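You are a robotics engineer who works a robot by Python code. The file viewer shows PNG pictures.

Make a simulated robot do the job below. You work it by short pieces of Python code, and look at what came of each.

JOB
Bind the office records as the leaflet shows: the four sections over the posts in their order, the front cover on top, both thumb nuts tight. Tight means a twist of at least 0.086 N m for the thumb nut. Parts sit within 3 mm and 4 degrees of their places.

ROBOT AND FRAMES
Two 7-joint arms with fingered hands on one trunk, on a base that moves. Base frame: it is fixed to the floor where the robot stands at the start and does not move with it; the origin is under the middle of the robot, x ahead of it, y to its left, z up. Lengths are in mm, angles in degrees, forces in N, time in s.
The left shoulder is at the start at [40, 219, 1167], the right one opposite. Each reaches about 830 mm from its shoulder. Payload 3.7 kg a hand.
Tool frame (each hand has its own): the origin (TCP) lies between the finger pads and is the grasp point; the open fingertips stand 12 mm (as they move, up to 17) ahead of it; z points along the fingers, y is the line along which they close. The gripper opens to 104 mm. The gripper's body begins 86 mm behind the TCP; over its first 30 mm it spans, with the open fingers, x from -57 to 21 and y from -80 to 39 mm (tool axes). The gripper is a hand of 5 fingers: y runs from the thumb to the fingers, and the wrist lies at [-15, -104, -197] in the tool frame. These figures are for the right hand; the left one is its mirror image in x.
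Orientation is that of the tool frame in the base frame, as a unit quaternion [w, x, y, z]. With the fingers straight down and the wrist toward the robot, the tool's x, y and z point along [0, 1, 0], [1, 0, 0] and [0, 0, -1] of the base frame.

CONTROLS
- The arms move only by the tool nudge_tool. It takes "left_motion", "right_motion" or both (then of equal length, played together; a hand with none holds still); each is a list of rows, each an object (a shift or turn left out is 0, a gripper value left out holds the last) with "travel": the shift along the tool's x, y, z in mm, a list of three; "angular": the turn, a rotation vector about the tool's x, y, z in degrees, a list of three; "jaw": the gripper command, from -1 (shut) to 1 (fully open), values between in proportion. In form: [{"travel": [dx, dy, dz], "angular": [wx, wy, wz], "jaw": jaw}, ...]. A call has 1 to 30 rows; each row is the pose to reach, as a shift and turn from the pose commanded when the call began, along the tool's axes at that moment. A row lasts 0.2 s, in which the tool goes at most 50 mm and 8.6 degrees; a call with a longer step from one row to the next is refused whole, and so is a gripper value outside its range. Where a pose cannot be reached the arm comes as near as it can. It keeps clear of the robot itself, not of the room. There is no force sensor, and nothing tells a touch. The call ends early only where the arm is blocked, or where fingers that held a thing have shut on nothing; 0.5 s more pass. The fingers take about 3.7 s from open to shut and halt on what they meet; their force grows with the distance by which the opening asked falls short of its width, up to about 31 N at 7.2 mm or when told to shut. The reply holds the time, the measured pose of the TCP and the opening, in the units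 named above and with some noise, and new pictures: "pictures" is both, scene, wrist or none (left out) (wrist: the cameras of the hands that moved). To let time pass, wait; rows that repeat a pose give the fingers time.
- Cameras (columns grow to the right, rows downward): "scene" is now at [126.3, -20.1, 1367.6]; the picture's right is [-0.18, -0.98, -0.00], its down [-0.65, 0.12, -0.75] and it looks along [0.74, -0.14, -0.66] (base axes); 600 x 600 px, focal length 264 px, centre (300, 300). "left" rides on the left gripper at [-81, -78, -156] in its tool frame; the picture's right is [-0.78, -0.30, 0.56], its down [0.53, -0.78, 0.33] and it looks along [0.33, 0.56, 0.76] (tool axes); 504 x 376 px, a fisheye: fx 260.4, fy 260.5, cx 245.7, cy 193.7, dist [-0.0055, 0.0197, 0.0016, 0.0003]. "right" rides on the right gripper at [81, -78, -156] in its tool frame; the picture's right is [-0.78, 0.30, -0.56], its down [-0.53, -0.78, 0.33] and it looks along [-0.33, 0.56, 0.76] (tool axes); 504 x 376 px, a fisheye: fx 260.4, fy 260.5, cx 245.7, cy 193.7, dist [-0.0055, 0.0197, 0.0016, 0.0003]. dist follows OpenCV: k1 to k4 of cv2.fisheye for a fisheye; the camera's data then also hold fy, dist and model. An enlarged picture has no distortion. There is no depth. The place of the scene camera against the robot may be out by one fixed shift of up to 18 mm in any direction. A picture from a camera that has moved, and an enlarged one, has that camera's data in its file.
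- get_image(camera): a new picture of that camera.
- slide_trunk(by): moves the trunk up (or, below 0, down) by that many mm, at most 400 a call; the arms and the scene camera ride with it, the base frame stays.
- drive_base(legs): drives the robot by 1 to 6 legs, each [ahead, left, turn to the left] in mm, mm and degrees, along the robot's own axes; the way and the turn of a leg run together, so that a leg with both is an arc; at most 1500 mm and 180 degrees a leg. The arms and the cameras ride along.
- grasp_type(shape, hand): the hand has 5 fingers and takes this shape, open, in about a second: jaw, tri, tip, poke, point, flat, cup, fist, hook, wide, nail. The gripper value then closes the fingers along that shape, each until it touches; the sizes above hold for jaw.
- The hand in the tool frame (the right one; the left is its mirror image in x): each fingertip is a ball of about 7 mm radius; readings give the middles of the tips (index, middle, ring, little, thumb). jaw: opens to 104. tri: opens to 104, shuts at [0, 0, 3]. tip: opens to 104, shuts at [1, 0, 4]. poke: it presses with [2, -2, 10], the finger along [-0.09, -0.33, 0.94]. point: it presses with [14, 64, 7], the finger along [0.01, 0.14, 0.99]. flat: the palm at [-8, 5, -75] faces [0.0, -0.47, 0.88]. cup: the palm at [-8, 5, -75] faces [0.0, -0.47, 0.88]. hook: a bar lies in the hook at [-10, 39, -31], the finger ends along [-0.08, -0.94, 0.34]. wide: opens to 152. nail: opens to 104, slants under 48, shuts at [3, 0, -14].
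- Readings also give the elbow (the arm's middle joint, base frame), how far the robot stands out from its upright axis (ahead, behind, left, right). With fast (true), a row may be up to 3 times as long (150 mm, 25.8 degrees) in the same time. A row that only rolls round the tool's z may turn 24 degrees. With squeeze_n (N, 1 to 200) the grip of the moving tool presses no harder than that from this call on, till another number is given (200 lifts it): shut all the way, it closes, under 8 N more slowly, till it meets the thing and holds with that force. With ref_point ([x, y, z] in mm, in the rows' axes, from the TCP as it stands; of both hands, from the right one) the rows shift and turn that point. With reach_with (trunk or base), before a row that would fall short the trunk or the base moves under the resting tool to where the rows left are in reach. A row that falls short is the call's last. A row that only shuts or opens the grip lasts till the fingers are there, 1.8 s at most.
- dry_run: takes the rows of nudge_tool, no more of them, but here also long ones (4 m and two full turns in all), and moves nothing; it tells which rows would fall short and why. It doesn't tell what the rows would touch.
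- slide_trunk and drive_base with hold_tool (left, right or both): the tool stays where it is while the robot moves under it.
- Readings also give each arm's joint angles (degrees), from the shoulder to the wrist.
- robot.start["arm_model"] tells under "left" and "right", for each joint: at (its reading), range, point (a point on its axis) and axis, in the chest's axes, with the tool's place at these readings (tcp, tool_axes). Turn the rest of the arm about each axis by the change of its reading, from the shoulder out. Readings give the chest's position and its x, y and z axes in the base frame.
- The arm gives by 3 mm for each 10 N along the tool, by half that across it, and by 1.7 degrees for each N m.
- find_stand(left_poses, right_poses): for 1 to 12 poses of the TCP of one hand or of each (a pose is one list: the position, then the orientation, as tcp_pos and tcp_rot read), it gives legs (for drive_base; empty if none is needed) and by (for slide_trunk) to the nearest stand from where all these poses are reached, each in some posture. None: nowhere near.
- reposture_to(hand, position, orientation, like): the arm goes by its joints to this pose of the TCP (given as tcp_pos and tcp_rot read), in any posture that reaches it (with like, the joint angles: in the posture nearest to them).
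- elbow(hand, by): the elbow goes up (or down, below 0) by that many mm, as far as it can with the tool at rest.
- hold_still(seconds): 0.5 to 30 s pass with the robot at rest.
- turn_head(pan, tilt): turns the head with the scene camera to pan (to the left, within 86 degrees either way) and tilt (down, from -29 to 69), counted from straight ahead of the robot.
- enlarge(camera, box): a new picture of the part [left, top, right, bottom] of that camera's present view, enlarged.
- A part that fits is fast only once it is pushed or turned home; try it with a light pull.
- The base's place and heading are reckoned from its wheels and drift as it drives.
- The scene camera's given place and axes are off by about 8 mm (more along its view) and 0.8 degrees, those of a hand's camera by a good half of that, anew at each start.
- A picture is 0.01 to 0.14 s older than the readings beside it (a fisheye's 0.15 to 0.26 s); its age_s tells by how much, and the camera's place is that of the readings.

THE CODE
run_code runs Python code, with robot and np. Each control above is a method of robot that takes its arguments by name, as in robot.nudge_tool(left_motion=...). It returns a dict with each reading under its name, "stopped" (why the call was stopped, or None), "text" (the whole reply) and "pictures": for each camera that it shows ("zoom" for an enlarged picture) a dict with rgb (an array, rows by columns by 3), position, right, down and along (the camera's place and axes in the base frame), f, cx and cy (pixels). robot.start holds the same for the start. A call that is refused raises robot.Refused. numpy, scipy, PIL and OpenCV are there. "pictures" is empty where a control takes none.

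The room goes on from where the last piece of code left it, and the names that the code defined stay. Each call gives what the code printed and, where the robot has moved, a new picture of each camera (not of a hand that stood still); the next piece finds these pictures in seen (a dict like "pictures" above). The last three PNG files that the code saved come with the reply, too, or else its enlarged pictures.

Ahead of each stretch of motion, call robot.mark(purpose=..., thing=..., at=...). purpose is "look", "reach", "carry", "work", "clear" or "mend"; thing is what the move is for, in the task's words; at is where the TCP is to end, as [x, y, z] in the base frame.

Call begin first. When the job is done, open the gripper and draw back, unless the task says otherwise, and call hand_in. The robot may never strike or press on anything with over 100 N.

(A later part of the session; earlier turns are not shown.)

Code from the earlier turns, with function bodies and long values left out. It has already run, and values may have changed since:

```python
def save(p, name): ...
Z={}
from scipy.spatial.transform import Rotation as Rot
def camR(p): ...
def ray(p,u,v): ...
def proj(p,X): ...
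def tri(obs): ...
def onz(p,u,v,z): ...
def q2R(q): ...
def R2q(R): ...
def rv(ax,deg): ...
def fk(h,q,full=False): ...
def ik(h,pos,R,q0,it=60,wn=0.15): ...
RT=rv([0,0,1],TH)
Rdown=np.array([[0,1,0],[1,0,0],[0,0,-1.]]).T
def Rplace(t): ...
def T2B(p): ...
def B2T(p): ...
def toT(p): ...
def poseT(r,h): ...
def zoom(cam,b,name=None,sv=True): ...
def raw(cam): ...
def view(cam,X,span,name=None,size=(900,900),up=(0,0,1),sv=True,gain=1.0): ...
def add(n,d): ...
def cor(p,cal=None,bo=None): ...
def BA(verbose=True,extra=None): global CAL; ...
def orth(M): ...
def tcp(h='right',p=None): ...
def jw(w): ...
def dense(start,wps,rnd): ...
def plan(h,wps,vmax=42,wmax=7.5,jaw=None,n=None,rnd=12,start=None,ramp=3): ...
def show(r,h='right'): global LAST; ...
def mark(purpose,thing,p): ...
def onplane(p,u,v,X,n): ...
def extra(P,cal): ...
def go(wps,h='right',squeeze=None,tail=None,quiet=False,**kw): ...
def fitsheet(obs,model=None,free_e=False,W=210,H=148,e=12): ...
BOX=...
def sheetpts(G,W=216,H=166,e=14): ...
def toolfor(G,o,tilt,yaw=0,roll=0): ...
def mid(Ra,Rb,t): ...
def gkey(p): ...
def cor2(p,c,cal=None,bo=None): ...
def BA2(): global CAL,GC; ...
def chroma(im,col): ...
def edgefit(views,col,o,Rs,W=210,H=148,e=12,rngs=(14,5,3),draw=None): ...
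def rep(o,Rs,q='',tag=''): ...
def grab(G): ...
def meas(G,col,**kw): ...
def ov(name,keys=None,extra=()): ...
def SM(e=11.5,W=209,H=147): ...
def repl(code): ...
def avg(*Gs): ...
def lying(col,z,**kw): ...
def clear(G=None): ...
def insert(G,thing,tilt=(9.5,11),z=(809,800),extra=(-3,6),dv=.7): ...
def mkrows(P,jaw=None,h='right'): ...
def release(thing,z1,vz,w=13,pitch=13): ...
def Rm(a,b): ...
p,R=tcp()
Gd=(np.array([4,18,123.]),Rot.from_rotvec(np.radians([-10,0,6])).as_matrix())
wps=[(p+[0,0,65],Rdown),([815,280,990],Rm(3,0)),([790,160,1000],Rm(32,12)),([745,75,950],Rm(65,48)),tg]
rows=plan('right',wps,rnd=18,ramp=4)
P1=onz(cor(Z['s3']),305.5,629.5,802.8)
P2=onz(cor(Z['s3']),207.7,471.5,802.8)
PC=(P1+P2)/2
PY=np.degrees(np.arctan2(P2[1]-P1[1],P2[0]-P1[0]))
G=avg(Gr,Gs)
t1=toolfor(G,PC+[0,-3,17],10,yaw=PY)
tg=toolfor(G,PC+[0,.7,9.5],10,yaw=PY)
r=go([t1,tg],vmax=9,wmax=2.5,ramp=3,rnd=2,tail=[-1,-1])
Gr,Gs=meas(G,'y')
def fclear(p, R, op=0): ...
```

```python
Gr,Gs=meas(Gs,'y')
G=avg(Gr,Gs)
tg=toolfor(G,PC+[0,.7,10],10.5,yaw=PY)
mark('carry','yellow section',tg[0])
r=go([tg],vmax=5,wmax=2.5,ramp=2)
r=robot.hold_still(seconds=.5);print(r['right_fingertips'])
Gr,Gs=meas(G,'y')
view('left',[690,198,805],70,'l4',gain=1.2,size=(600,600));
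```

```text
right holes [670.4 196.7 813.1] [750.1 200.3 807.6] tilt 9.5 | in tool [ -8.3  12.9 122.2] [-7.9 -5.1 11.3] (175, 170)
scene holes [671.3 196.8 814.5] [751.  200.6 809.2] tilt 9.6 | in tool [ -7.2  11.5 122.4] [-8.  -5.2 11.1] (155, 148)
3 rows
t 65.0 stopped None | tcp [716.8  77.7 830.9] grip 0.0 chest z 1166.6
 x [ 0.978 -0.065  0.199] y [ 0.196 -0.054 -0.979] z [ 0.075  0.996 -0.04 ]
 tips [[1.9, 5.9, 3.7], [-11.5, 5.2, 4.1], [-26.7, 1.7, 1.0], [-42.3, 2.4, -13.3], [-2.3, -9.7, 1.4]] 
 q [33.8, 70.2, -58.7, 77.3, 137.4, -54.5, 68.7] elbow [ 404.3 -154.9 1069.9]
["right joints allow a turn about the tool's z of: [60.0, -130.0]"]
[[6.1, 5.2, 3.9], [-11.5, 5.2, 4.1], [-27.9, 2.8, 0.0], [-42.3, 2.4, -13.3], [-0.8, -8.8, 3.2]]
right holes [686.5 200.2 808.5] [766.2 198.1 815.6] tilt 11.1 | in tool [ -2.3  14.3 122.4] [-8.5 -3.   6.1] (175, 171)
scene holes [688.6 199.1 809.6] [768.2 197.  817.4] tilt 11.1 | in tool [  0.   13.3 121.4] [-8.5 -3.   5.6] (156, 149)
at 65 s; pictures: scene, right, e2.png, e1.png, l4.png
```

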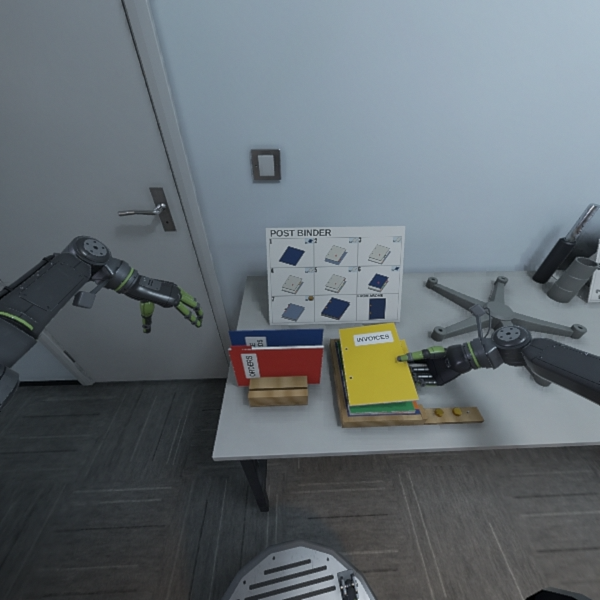

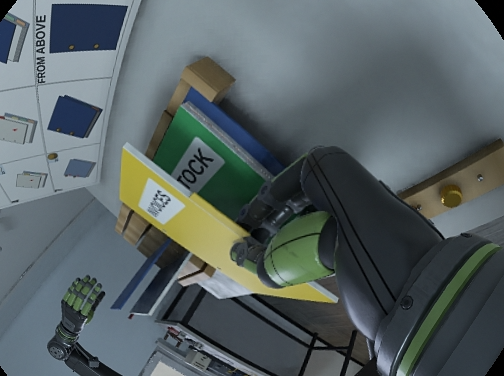

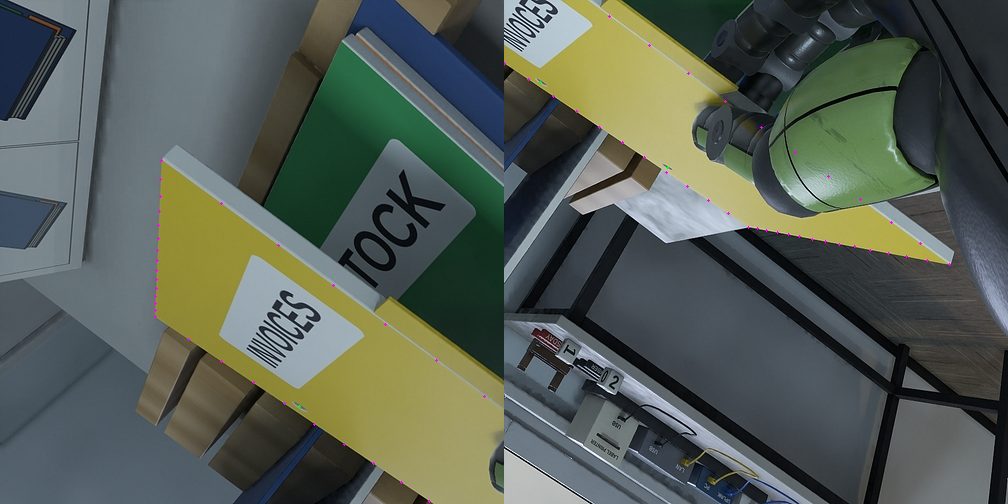

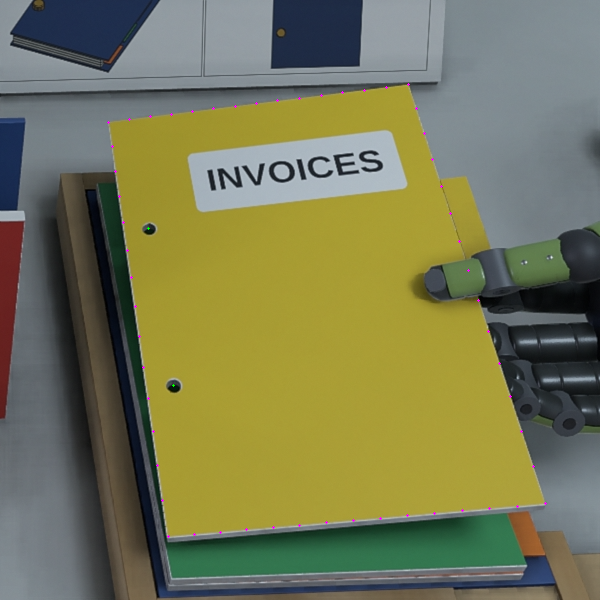

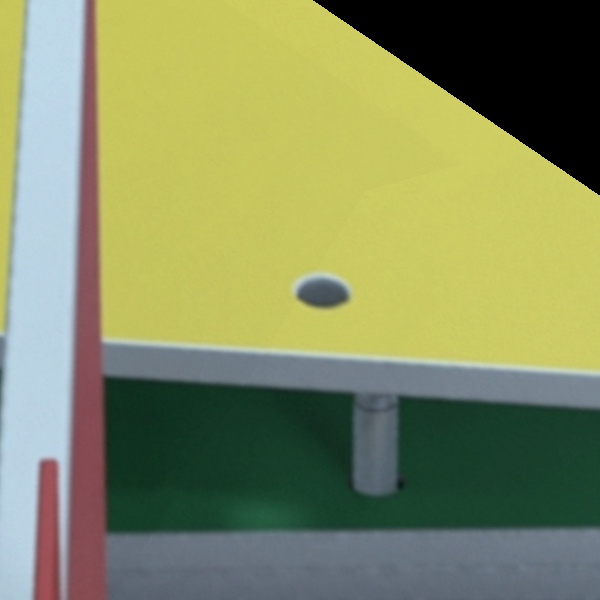

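```python
G=(np.array([-2,25,121.]),Rot.from_rotvec(np.radians([-14,-3,7.5])).as_matrix())
tg=toolfor(G,PC+[0,.7,13],11.5,yaw=PY)
mark('carry','yellow section',tg[0])
r=go([tg],vmax=6,wmax=3,ramp=1,squeeze=15)
r=robot.hold_still(seconds=1.0);print(r['right_fingertips'])
Gr,Gs=meas(G,'y')
view('left',[690,198,805],70,'l4',gain=1.2,size=(600,600));
```

```text
3 rows
t 66.5 stopped None | tcp [716.   75.4 835.3] grip 0.0 chest z 1166.6
 x [ 0.99  -0.048  0.134] y [ 0.136  0.04  -0.99 ] z [0.042 0.998 0.047]
 tips [[5.8, 5.3, 3.9], [-11.5, 5.2, 4.1], [-27.9, 2.8, 0.0], [-42.3, 2.4, -13.3], [-0.8, -8.8, 3.2]] 
 q [34.3, 67.3, -57.7, 71.0, 141.0, -62.8, 66.9] elbow [ 414.  -147.3 1058.1]
["right joints allow a turn about the tool's z of: [50.0, -130.0]"]
[[6.3, 6.1, 3.8], [-11.5, 5.2, 4.1], [-27.9, 2.8, 0.0], [-42.3, 2.4, -13.3], [-0.8, -10.7, 3.8]]
right holes [681.8 197.8 821.4] [761.7 198.1 825. ] tilt 7.8 | in tool [ -1.7  17.5 122. ] [-10.2  -3.2   5. ] (176, 171)
scene holes [682.2 197.5 823.6] [762.1 197.9 826.8] tilt 7.8 | in tool [ -1.1  15.6 121.9] [-10.2  -3.3   5.3] (156, 149)
at 67 s; pictures: scene, right, e2.png, e1.png, l4.png
```

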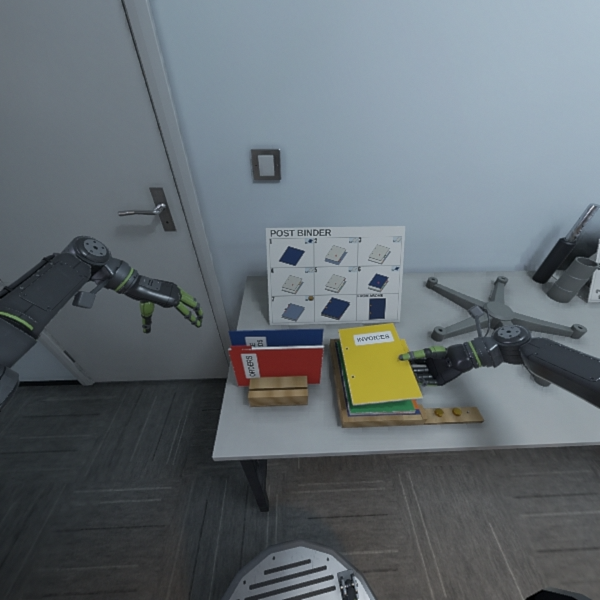

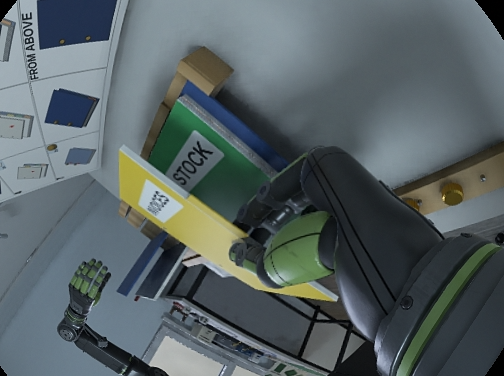

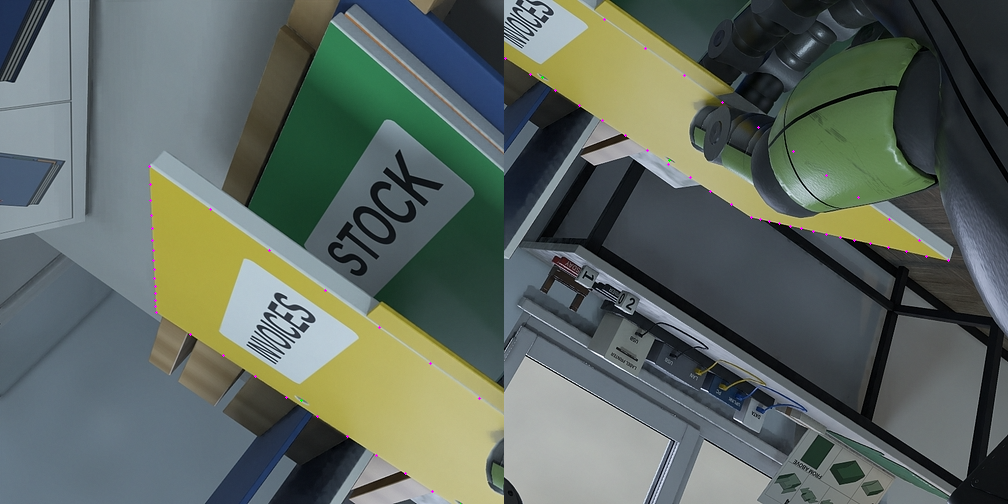

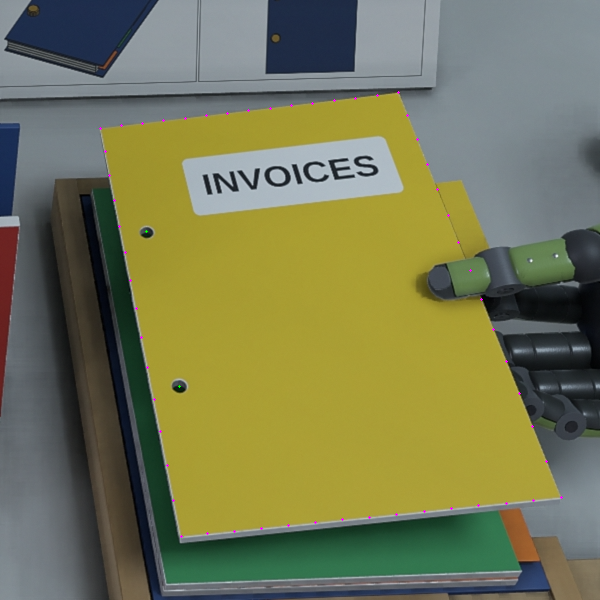

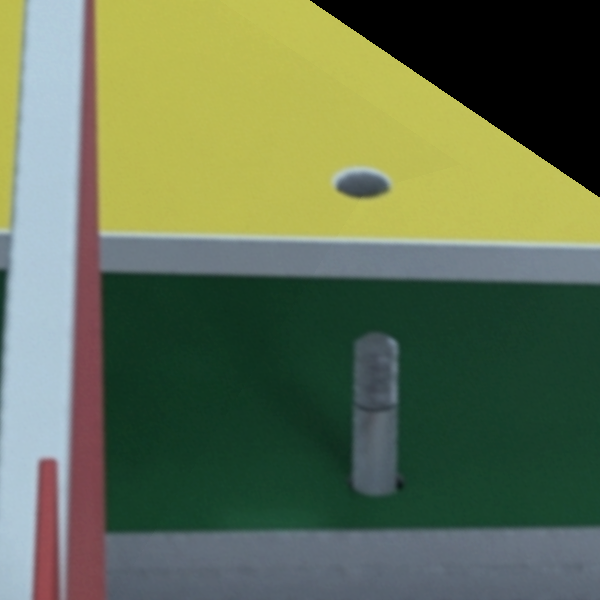

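```python
G=avg(Gr,Gs);G=(G[0]+[.7,0,0],G[1])
tg=toolfor(G,PC+[0,.8,9],11,yaw=PY)
mark('carry','yellow section',tg[0])
r=go([tg],vmax=5,wmax=2,ramp=2)
r=robot.hold_still(seconds=.5);print(r['right_fingertips'])
Gr,Gs=meas(G,'y')
view('left',[690,198,805],70,'l4',gain=1.2,size=(600,600));
```

```text
4 rows
t 68.5 stopped None | tcp [713.3  77.6 830.2] grip 0.0 chest z 1166.6
 x [ 0.994 -0.049  0.094] y [ 0.093 -0.019 -0.995] z [ 0.051  0.999 -0.014]
 tips [[6.3, 6.1, 3.8], [-11.5, 5.2, 4.1], [-27.9, 2.8, 0.0], [-42.3, 2.4, -13.3], [-0.8, -10.7, 3.8]] 
 q [36.1, 68.0, -59.4, 73.1, 137.0, -61.7, 72.2] elbow [ 415.3 -146.8 1064.6]
["right joints allow a turn about the tool's z of: [50.0, -130.0]"]
[[6.3, 6.1, 3.8], [-11.5, 5.2, 4.1], [-27.9, 2.8, 0.0], [-42.3, 2.4, -13.3], [0.0, -9.7, 2.5]]
right holes [679.8 199.4 809.7] [759.8 199.  810. ] tilt 11.5 | in tool [ -1.6  18.4 121.8] [-10.6  -3.1   4.9] (176, 174)
scene holes [681.4 198.5 811.7] [761.4 198.4 811.6] tilt 11.5 | in tool [  0.3  16.8 121.1] [-10.6  -3.3   5.1] (156, 149)
at 69 s; pictures: scene, right, e2.png, e1.png, l4.png
```

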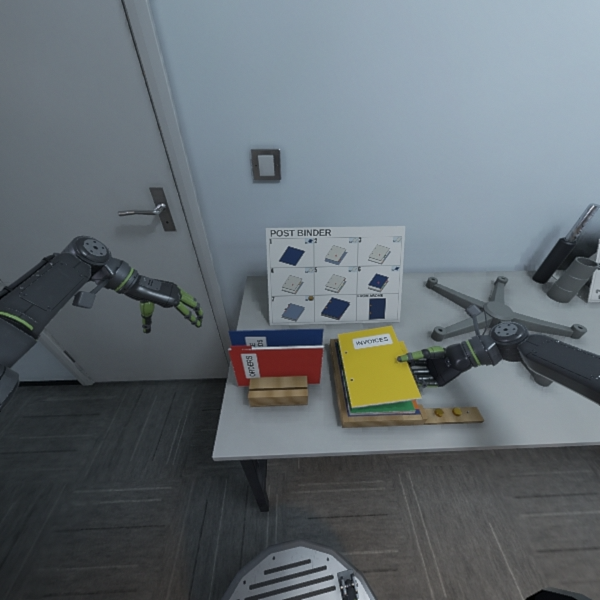

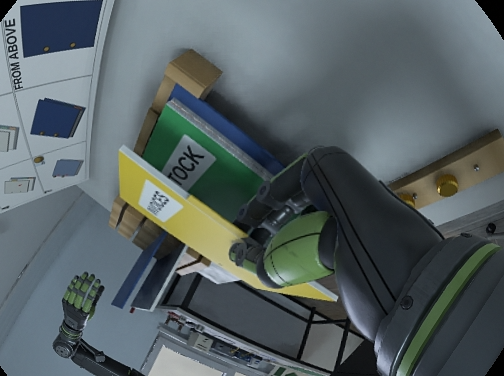

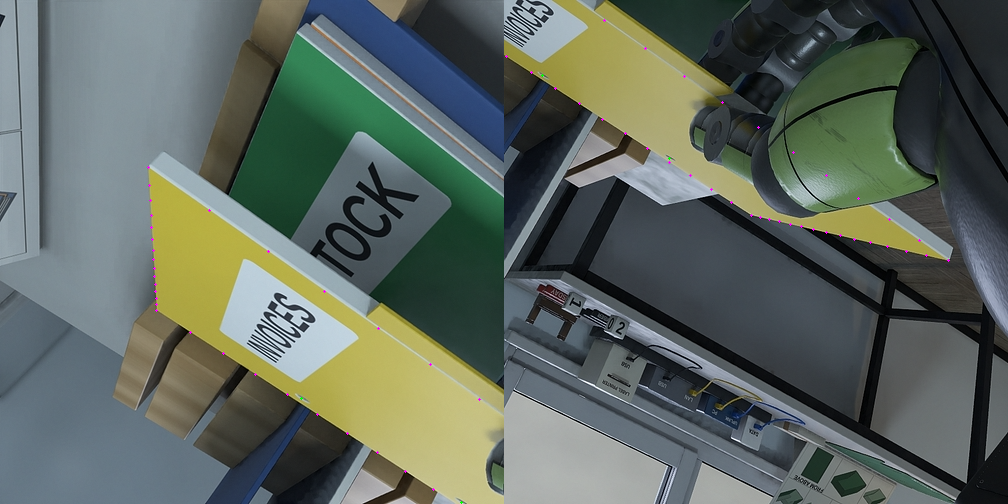

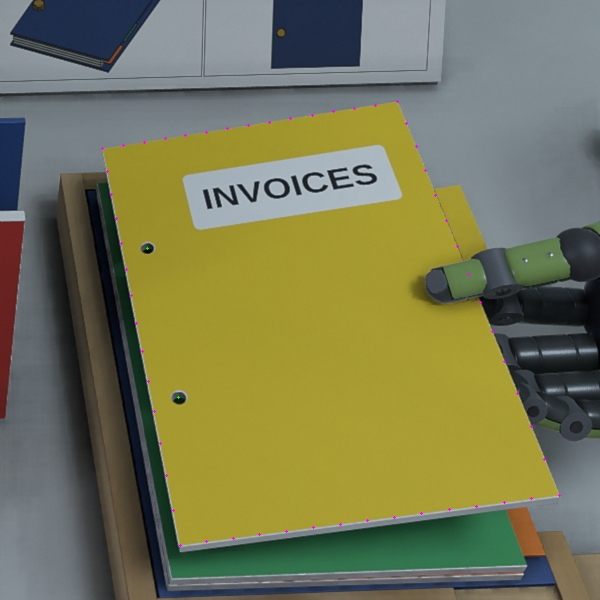

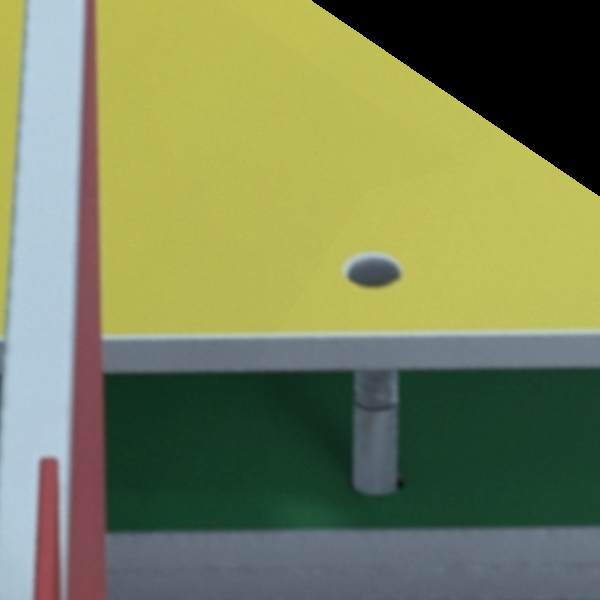

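```python
p,R=tcp();G=avg(Gr,Gs);G=(R.T@(np.array([721.6,198.5,811.4])-p),G[1])
t2=toolfor(G,[721,198.5,802],12.5);print(fclear(*t2),fclear(t2[0]+[0,-.7,-3],rv([1,0,0],-8)@t2[1]))
r=insert(G,'yellow section',tilt=(11.7,12.5),z=(808.5,802),extra=(-3,8),dv=.8)
Gr,Gs=meas(G,'y')
view('scene',[722,130,800],300,'s3',gain=1.4);
```

```text
[787.9, 781.5] [789.1, 785.0]
t 71.2 stopped None | tcp [713.5  79.2 819.2] grip 0.0 chest z 1166.6
 x [ 0.995 -0.032  0.099] y [ 0.092 -0.17  -0.981] z [ 0.048  0.985 -0.167]
 tips [[6.3, 6.1, 3.8], [-10.1, 4.4, 4.2], [-27.9, 2.8, 0.0], [-42.3, 2.4, -13.3], [0.4, -10.2, 1.6]] 
 q [39.3, 69.7, -62.4, 78.5, 126.6, -57.4, 80.6] elbow [ 413.8 -149.3 1075.6]
["right joints allow a turn about the tool's z of: [60.0, -140.0]"]
right holes [680.3 200.2 795.2] [760.3 199.8 794.9] tilt 13.2 | in tool [  0.4   3.7 123.3] [-3.4 -2.7  5.5] (165, 162)
scene holes [680.7 198.8 796.4] [760.7 198.7 795.5] tilt 13.1 | in tool [  1.    3.1 122. ] [-3.4 -3.   5.8] (156, 147)
at 71 s; pictures: scene, right, e2.png, e1.png, s3.png
```

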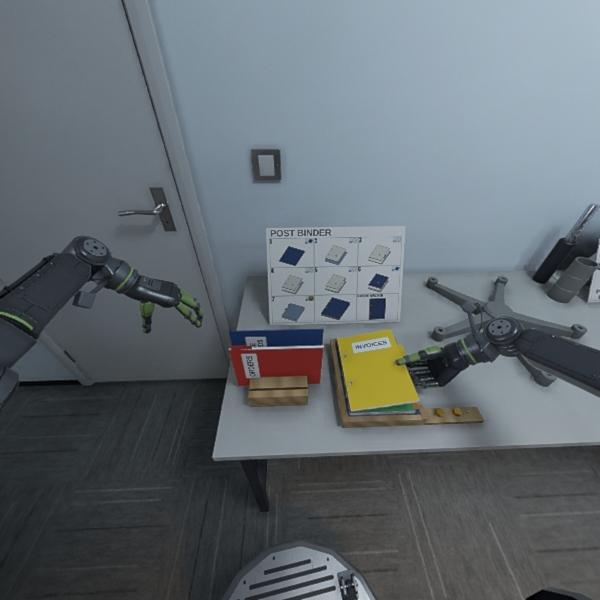

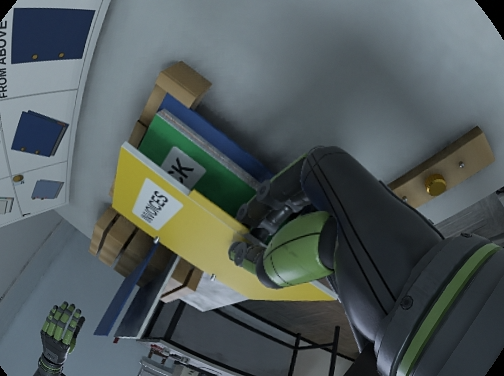

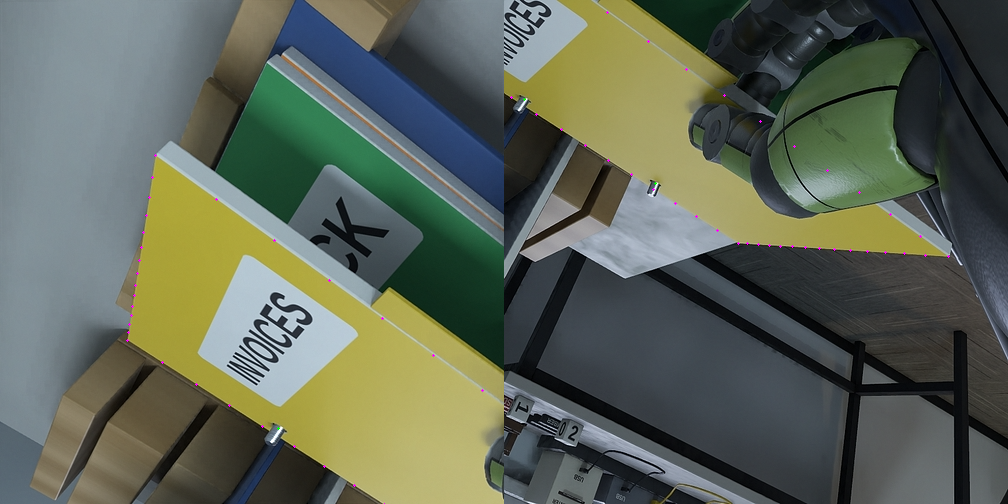

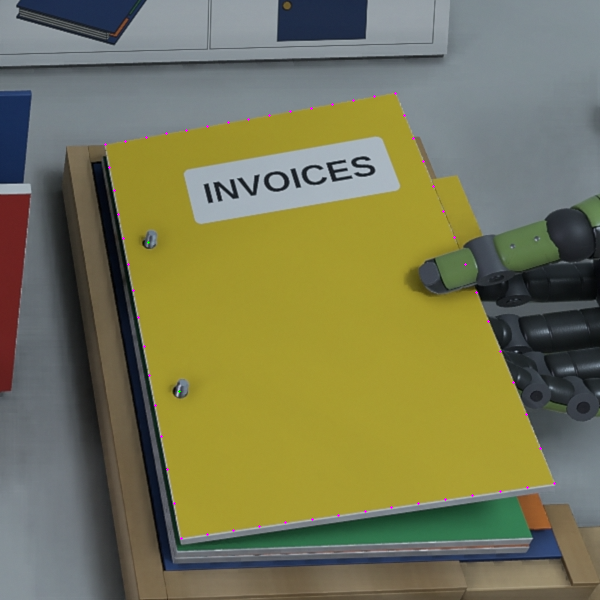

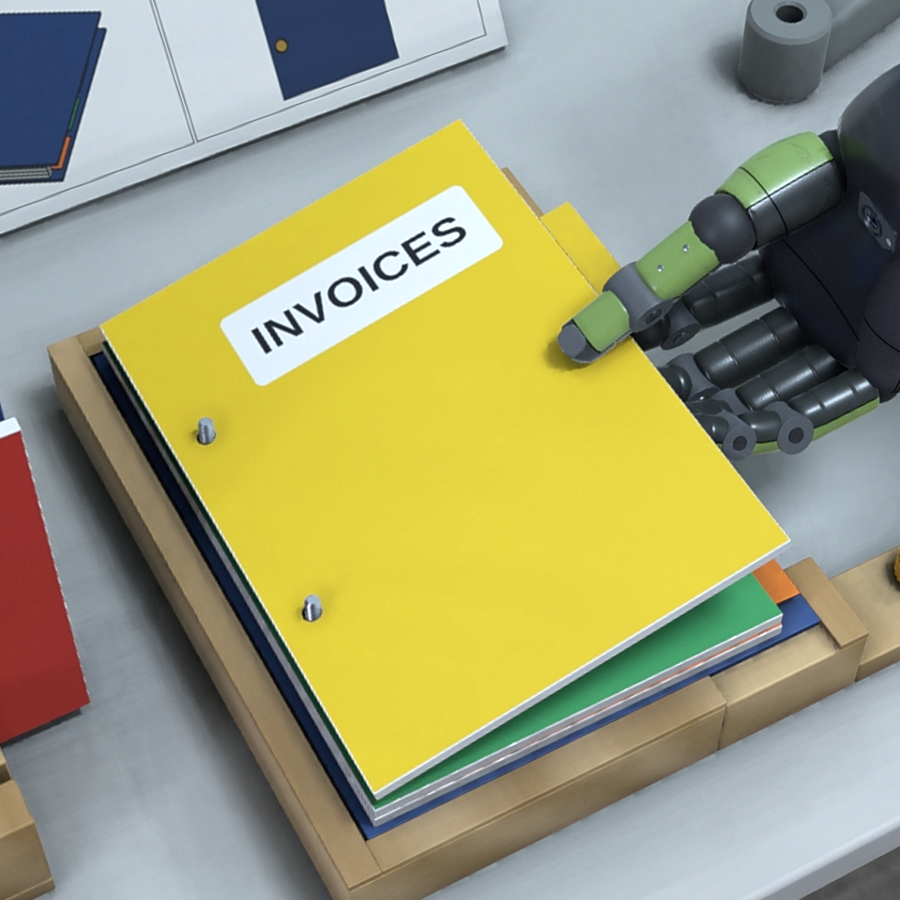

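```python
def zmin(v,pitch,zs,zt,op=8.5,m=1.0):
    a,b=fclear(np.array([715,v,800.]),Rplace(pitch),op)
    return max(800+zs-a+m if a else 0,800+zt-b+m if b else 0)
vs_=[77,72,66,59,51,42];zz=[zmin(v,17,784.3,784.3) for v in vs_];print(zz)
r=release('yellow section',zz[0],list(zip(vs_[1:],zz[1:]))+[(32,zz[-1]),(22,zz[-1]+3)],pitch=17)
view('scene',[722,130,790],300,'s3',gain=1.4);lying('y',789);
```

```text
[820.1999999999999, 819.5999999999999, 818.9, 817.8, 810.0999999999999, 0]
Traceback (most recent call last):
  File "code54", line 6, in <module>
    r=release('yellow section',zz[0],list(zip(vs_[1:],zz[1:]))+[(32,zz[-1]),(22,zz[-1]+3)],pitch=17)
  File "code45", line 11, in release
    mark('clear',thing,P[-1][0]);r=robot.nudge_tool(right_motion=mkrows(P,jw(w)));show(r);return r
                                   ~~~~~~~~~~~~~~~~^^^^^^^^^^^^^^^^^^^^^^^^^^^^^^
Refused: row 8 steps farther than a row can; nothing moved
at 71 s; pictures: scene
```

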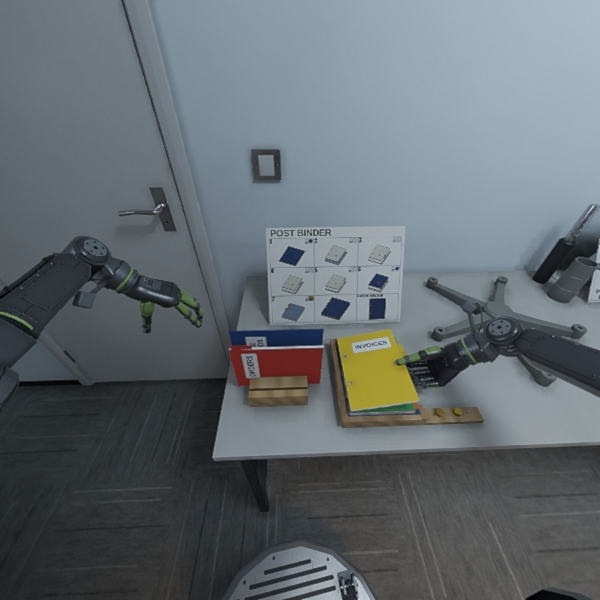

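```python
r=release('yellow section',820.2,[(72,819.6),(66,819),(59,817.5),(51,811),(42,806),(32,805),(22,808)],pitch=17)
view('scene',[722,130,790],300,'s3',gain=1.4);lying('y',789);
```

```text
t 73.6 stopped None | tcp [713.4  20.8 810. ] grip 14.2 chest z 1166.4
 x [ 0.999 -0.051  0.002] y [-0.012 -0.288 -0.958] z [ 0.049  0.956 -0.288]
 tips [[6.3, 12.7, 3.8], [-11.4, 13.3, 3.9], [-27.9, 14.7, -0.3], [-42.5, 16.5, -12.6], [0.1, -12.9, 3.8]] 
 q [45.2, 70.7, -67.0, 71.2, 122.5, -65.3, 83.4] elbow [ 416.3 -150.5 1085.7]
["right joints allow a turn about the tool's z of: [50.0, -130.0]"]
lying y holes [681.  197.8 789.9] [761.  198.8 789.8] tilt 0.0 | in tool [ -1.4 -31.8 176. ] [16.7 -3.6 -0.3] (151, 148)
at 74 s; pictures: scene, right, s3.png, e1.png
```

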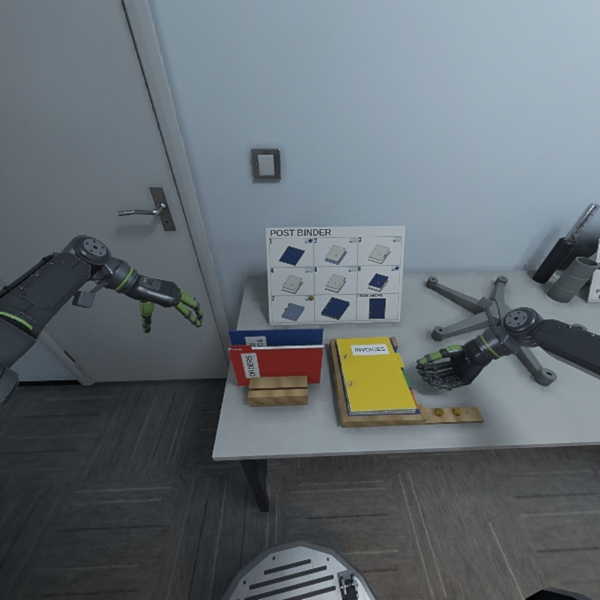

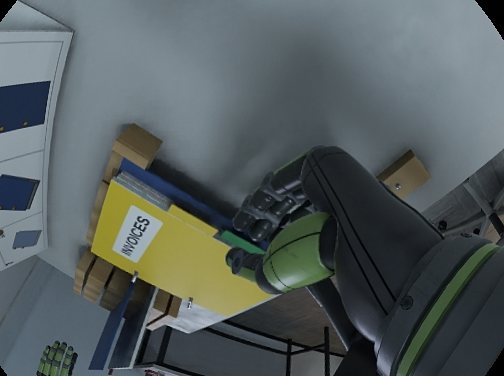

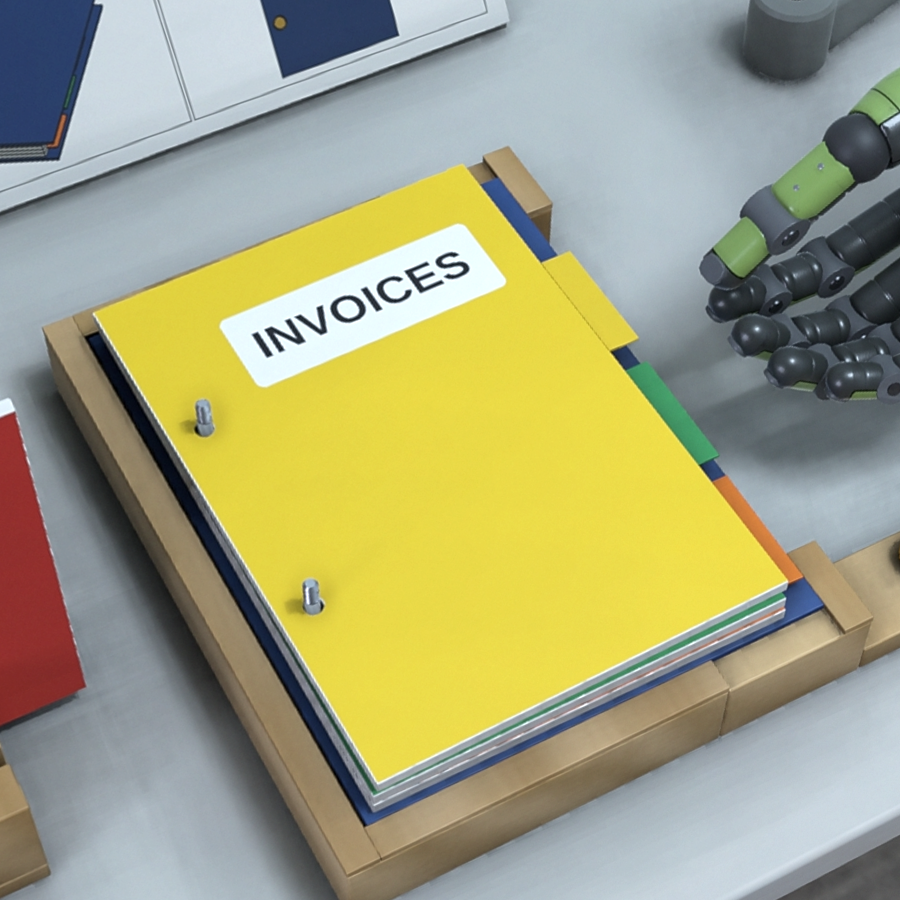

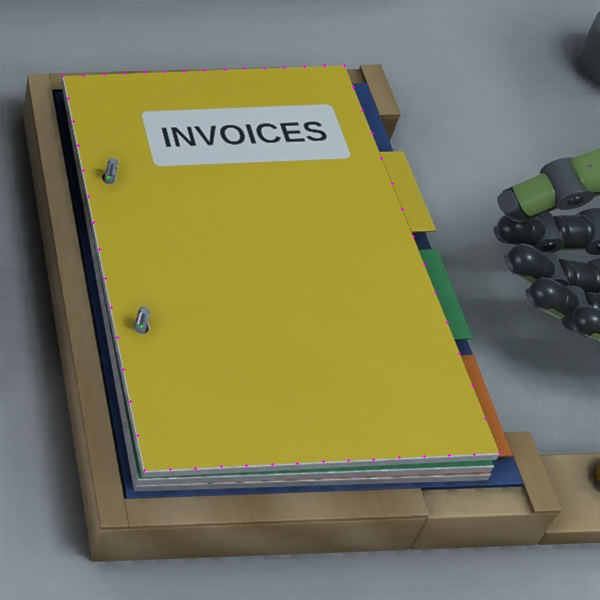

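```python
BOX['stack']=([613,50,742],[830,212,790])
p,R=tcp();Rg=rv([0,1,0],-19)@Rdown
wps=[([712,35,885],mid(R,Rg,.15)),([710,215,990],mid(R,Rg,.62)),([714,368,955],Rg),([714,368,912],Rg)]
rows=plan('right',wps,rnd=20,ramp=4);clear();print(len(rows))
d=robot.dry_run(right_motion=rows)['text'];print(d)
ch=B2T(LAST['chest position']);Rc=RT.T@np.array(LAST['chest axes']).T
q=np.array(LAST['right_joint angles'])
for pp,RR in zip(*plan.last):
    q,e,m=ik('right',Rc.T@(pp-ch),Rc.T@RR,q,it=14,wn=.03)
print(q,e,m)
```

```text
['tray 21', 'stack 27', 'stack 41', 'stack 60', 'stack 71', 'stack 82', 'stack 93', 'stack 106', 'red 105', 'red 93', 'blue 84', 'blue 77', 'blue 68', 'blue 59', 'blue 53', 'blue 47', 'blue 43', 'red 37', 'red 23', 'blue 13', 'blue 12']
21
every row is in reach
right fingertips at the last pose, as now bent (base frame): [[820.0, -20.0, 907.0], [813.0, -36.0, 908.0], [805.0, -51.0, 912.0], [795.0, -62.0, 924.0], [795.0, -13.0, 900.0]]
[ 77.6  22.6 -97.4 115.4  19.7 -96.9 101.8] 2.387886905639611e-13 18.118457946573855
at 74 s; pictures: scene
```

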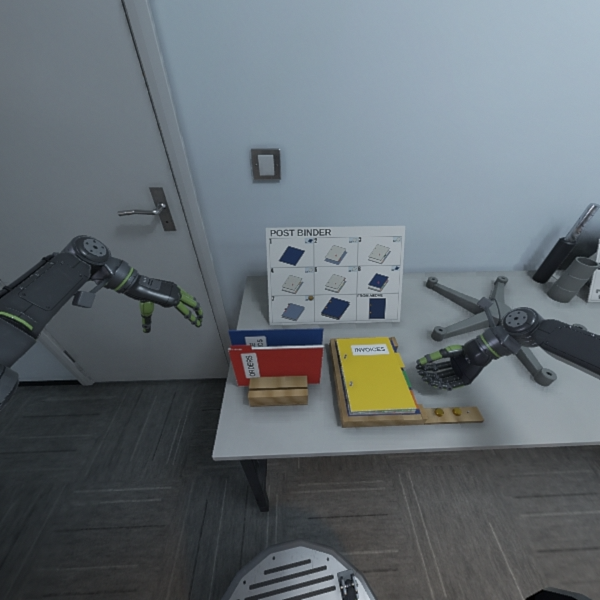

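```python
mark('reach','red section',wps[-1][0])
r=go(wps,rnd=20,ramp=4)
view('right',[715,371,895],150,'r3',up=(1,0,1),gain=1.3,size=(700,700));ov('r3',extra=[(712.6,v,896.5) for v in range(330,460,10)]+[(749.7,v,914.4) for v in range(330,460,10)])
view('left',[720,371,895],150,'l3',gain=1.4,size=(700,700));
```

```text
21 rows
t 78.7 stopped None | tcp [715.4 367.5 905.8] grip 14.1 chest z 1167.1
 x [ 0.003  1.    -0.012] y [0.946 0.001 0.325] z [ 0.325 -0.012 -0.946]
 tips [[6.3, 12.7, 3.8], [-11.4, 13.3, 3.9], [-27.9, 14.7, -0.3], [-42.5, 16.5, -12.6], [0.1, -12.9, 3.8]] 
 q [76.2, 22.8, -96.8, 115.0, 18.3, -97.1, 100.7] elbow [ 592.1   68.3 1092.7]
["right joints allow a turn about the tool's z of: [70.0, -80.0]"]
at 79 s; pictures: scene, right, r3.png, l3.png
```

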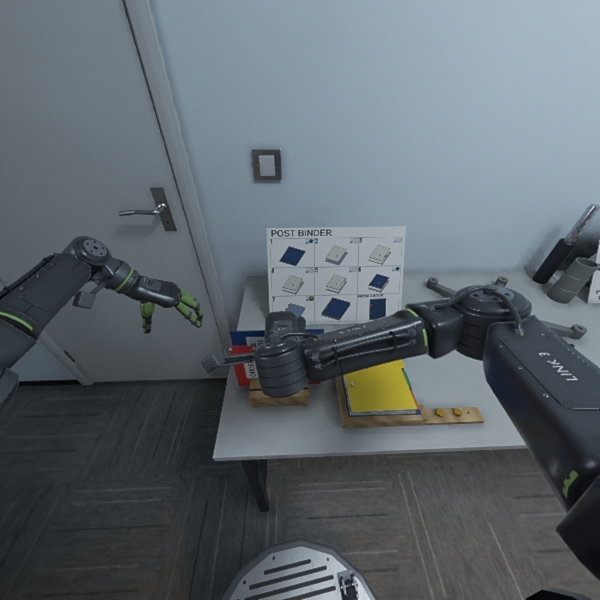

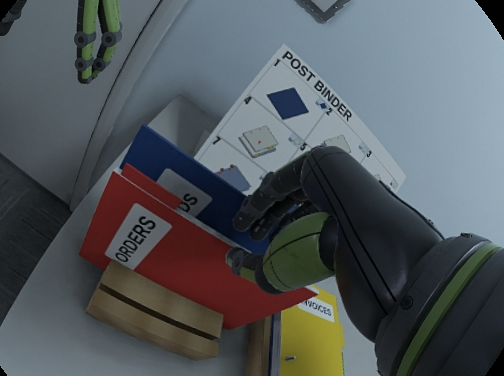

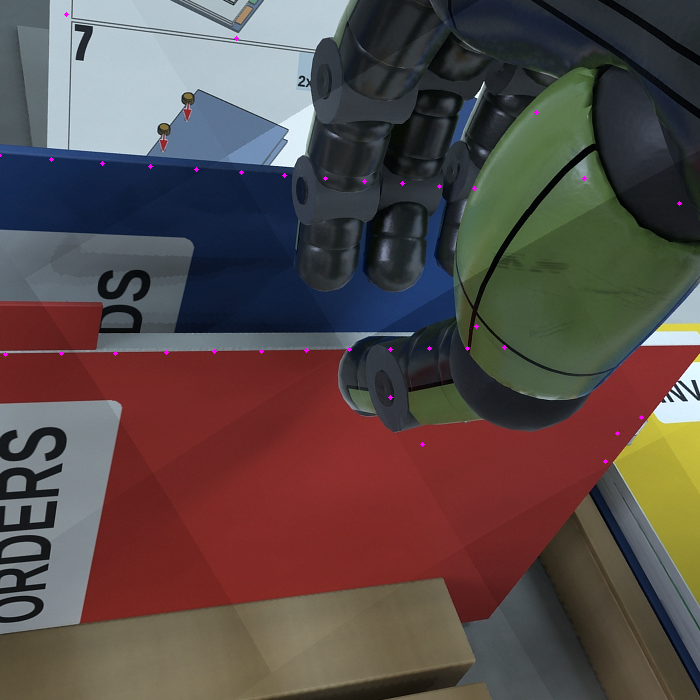

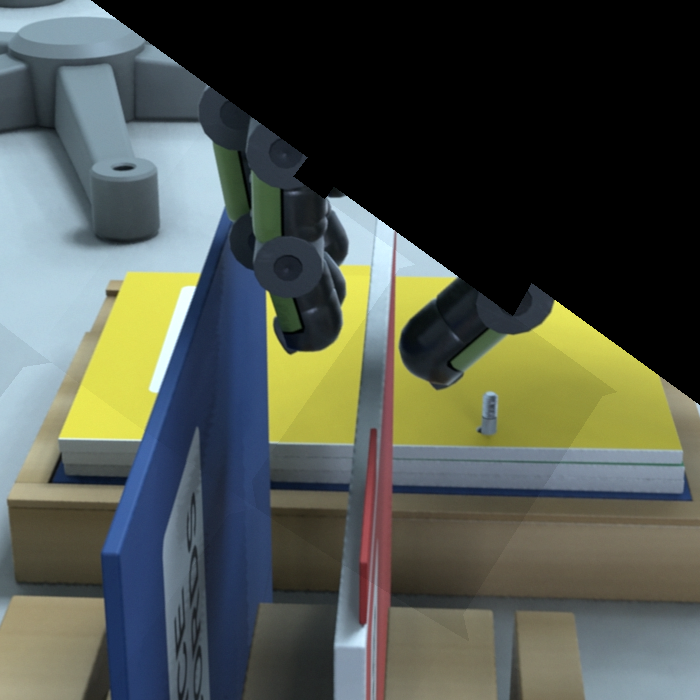

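```python
mark('reach','red section',[714.4,367.5,886])
r=go([([714.4,367.5,886],Rg)],vmax=10,ramp=2,tail=[-1],squeeze=16)
view('left',[720,371,885],150,'l3',gain=1.4,size=(700,700));
view('right',[715,371,890],150,'r3',up=(1,0,1),gain=1.3,size=(700,700))
BOX.pop('red')
p,R=tcp()
G=(np.array([4,0,125.]),rv([0,0,1],8))
Gd=(np.array([0,22,122.]),Rot.from_rotvec(np.radians([-12.5,-2,6])).as_matrix())
tg=toolfor(Gd,[723,173,832],11);print(tg[0])
wps=[(p+[0,0,20],rv([0,1,0],-12)@Rdown),(p+[0,0,55],Rdown),([700,280,990],Rm(3,0)),([700,140,1000],Rm(30,12)),([712,65,950],Rm(65,48)),tg]
rows=plan('right',wps,rnd=14,ramp=4);clear(G);clear(Gd);print(len(rows))
print(robot.dry_run(right_motion=rows)['text'])
```

```text
4 rows
t 81.0 stopped None | tcp [712.9 367.2 887.3] grip 2.6 chest z 1167.1
 x [-0.004  1.    -0.008] y [0.947 0.006 0.321] z [ 0.321 -0.006 -0.947]
 tips [[5.4, 6.7, 3.6], [-12.5, 6.8, 4.1], [-28.3, 6.6, 0.9], [-43.7, 6.2, -12.1], [0.0, -8.6, 2.4]] 
 q [73.9, 22.9, -98.1, 114.2, 15.7, -95.5, 101.6] elbow [ 586.2   63.4 1081.8]
["right joints allow a turn about the tool's z of: [70.0, -90.0]"]
[717.8  50.5 850.5]
['blue 0', 'blue 0', 'blue 0', 'blue 16', 'blue 21', 'blue 23', 'blue 17', 'blue 9', 'blue 1', 'blue 15', 'blue 25', 'blue 31', 'blue 37', 'blue 44', 'p2 44', 'p2 41', 'p2 40', 'p2 40', 'p2 41', 'p2 42', 'p2 43', 'p2 44', 'stack 38', 'tray 30', 'tray 25']
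['blue 0', 'blue 0', 'blue 0', 'blue 0', 'blue 0', 'blue 2', 'blue 0', 'blue 0', 'blue 0', 'blue 25', 'blue 40', 'p2 45', 'p2 40', 'p2 36', 'p2 32', 'p2 31', 'p2 31', 'p2 28', 'p2 25', 'p2 24', 'p2 23', 'p2 23', 'p2 23', 'p2 23', 'p1 23']
25
every row is in reach
right fingertips at the last pose, as now bent (base frame): [[664.0, -299.0, 842.0], [650.0, -289.0, 839.0], [635.0, -284.0, 837.0], [615.0, -288.0, 836.0], [658.0, -297.0, 856.0]]
at 81 s; pictures: scene, right, l3.png, r3.png
```

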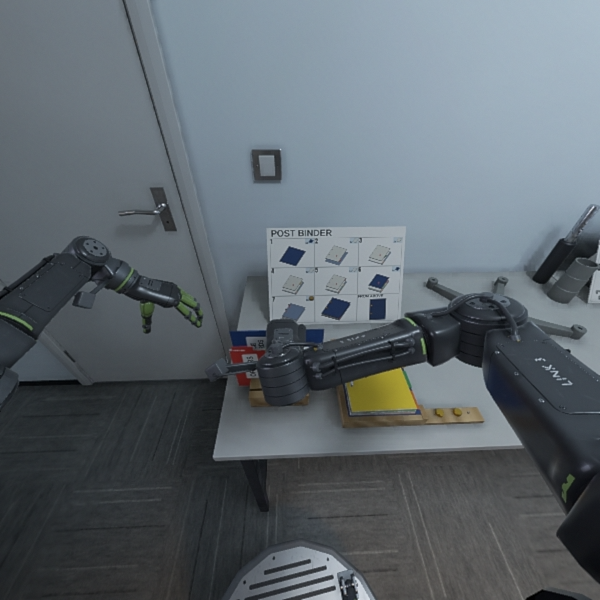

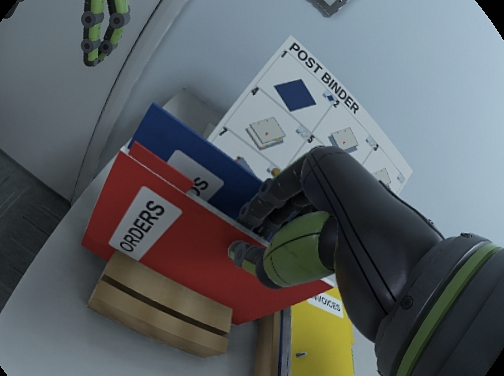

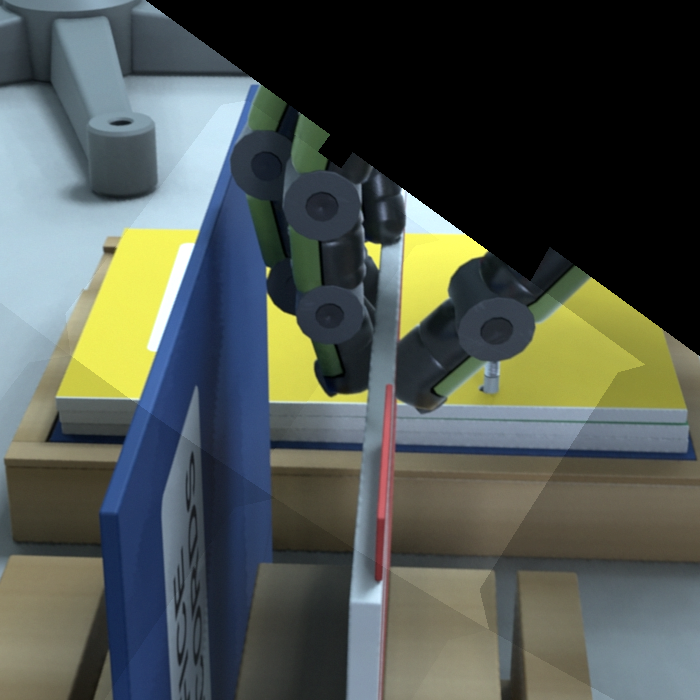

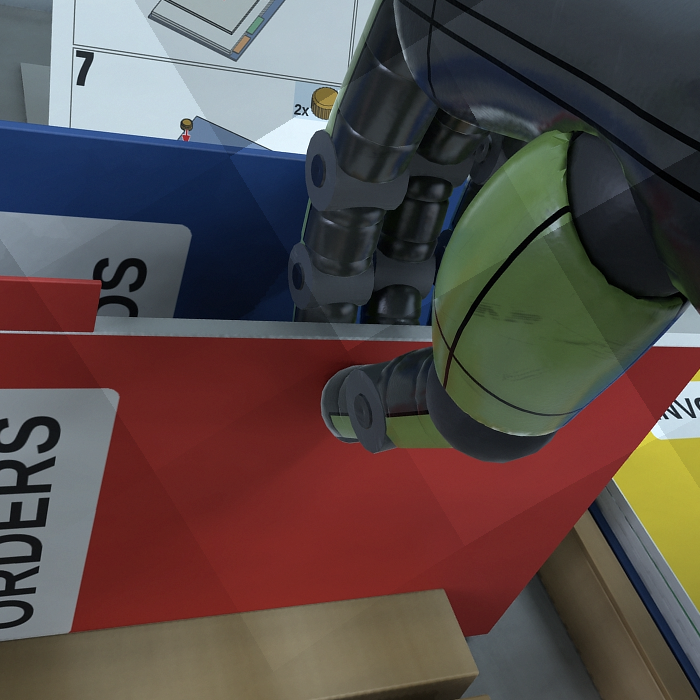

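```python
wps=[(p+[1,0,20],rv([0,1,0],-12)@Rdown),(p+[2,0,52],Rdown),([690,300,990],Rdown)]
mark('carry','red section',wps[-1][0])
r=go(wps,rnd=8,ramp=2,vmax=35,wmax=6)
p,R=tcp()
vr=[cor(zoom('right',b)) for b in ([85,105,235,255],[165,195,345,375])]
G=rep(*edgefit(vr,'r',p+R@G[0],R@G[1],rngs=(40,25,12,4,3),draw='e2.png'))
wps=[([685,140,1005],Rm(22,10)),([708,62,955],Rm(62,46)),tg]
rows=plan('right',wps,rnd=20,ramp=3);clear(G);clear(Gd);print(len(rows))
print(robot.dry_run(right_motion=rows)['text'])
```

```text
7 rows
t 83.0 stopped None | tcp [693.  301.  987.9] grip 2.2 chest z 1165.5
 x [0.001 1.    0.009] y [ 1.    -0.001  0.007] z [ 0.007  0.009 -1.   ]
 tips [[5.0, 7.3, 3.4], [-11.0, 4.9, 2.4], [-27.8, 3.5, -1.2], [-42.5, 5.3, -13.4], [1.9, -8.4, 1.2]] 
 q [85.1, 36.9, -80.6, 121.6, 52.1, -96.8, 87.7] elbow [ 575.1  -10.3 1147.4]
["right joints allow a turn about the tool's z of: [120.0, -240.0]"]
 holes [674.6 266.7 863.8] [685.7 345.9 862.7] tilt 85.1 | in tool [  4.1 -13.7 124.6] [ 5.2 -1.   8. ] (158, 158)
['blue 43', 'blue 40', 'blue 36', 'blue 31', 'blue 31', 'blue 35', 'blue 38', 'blue 39', 'blue 39', 'blue 43', 'blue 50', 'p2 51', 'p2 52', 'p2 54', 'p2 55', 'p2 57', 'p2 58', 'stack 42', 'tray 32', 'tray 25']
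['blue 14', 'blue 13', 'blue 11', 'blue 10', 'blue 27', 'blue 39', 'blue 45', 'p2 45', 'p2 40', 'p2 36', 'p2 34', 'p2 33', 'p2 30', 'p2 27', 'p2 25', 'p2 24', 'p2 23', 'p2 23', 'p2 23', 'p1 23']
20
every row is in reach
right fingertips at the last pose, as now bent (base frame): [[660.0, -298.0, 845.0], [646.0, -291.0, 845.0], [630.0, -286.0, 844.0], [610.0, -289.0, 841.0], [654.0, -297.0, 859.0]]
at 83 s; pictures: scene, right, e2.png
```

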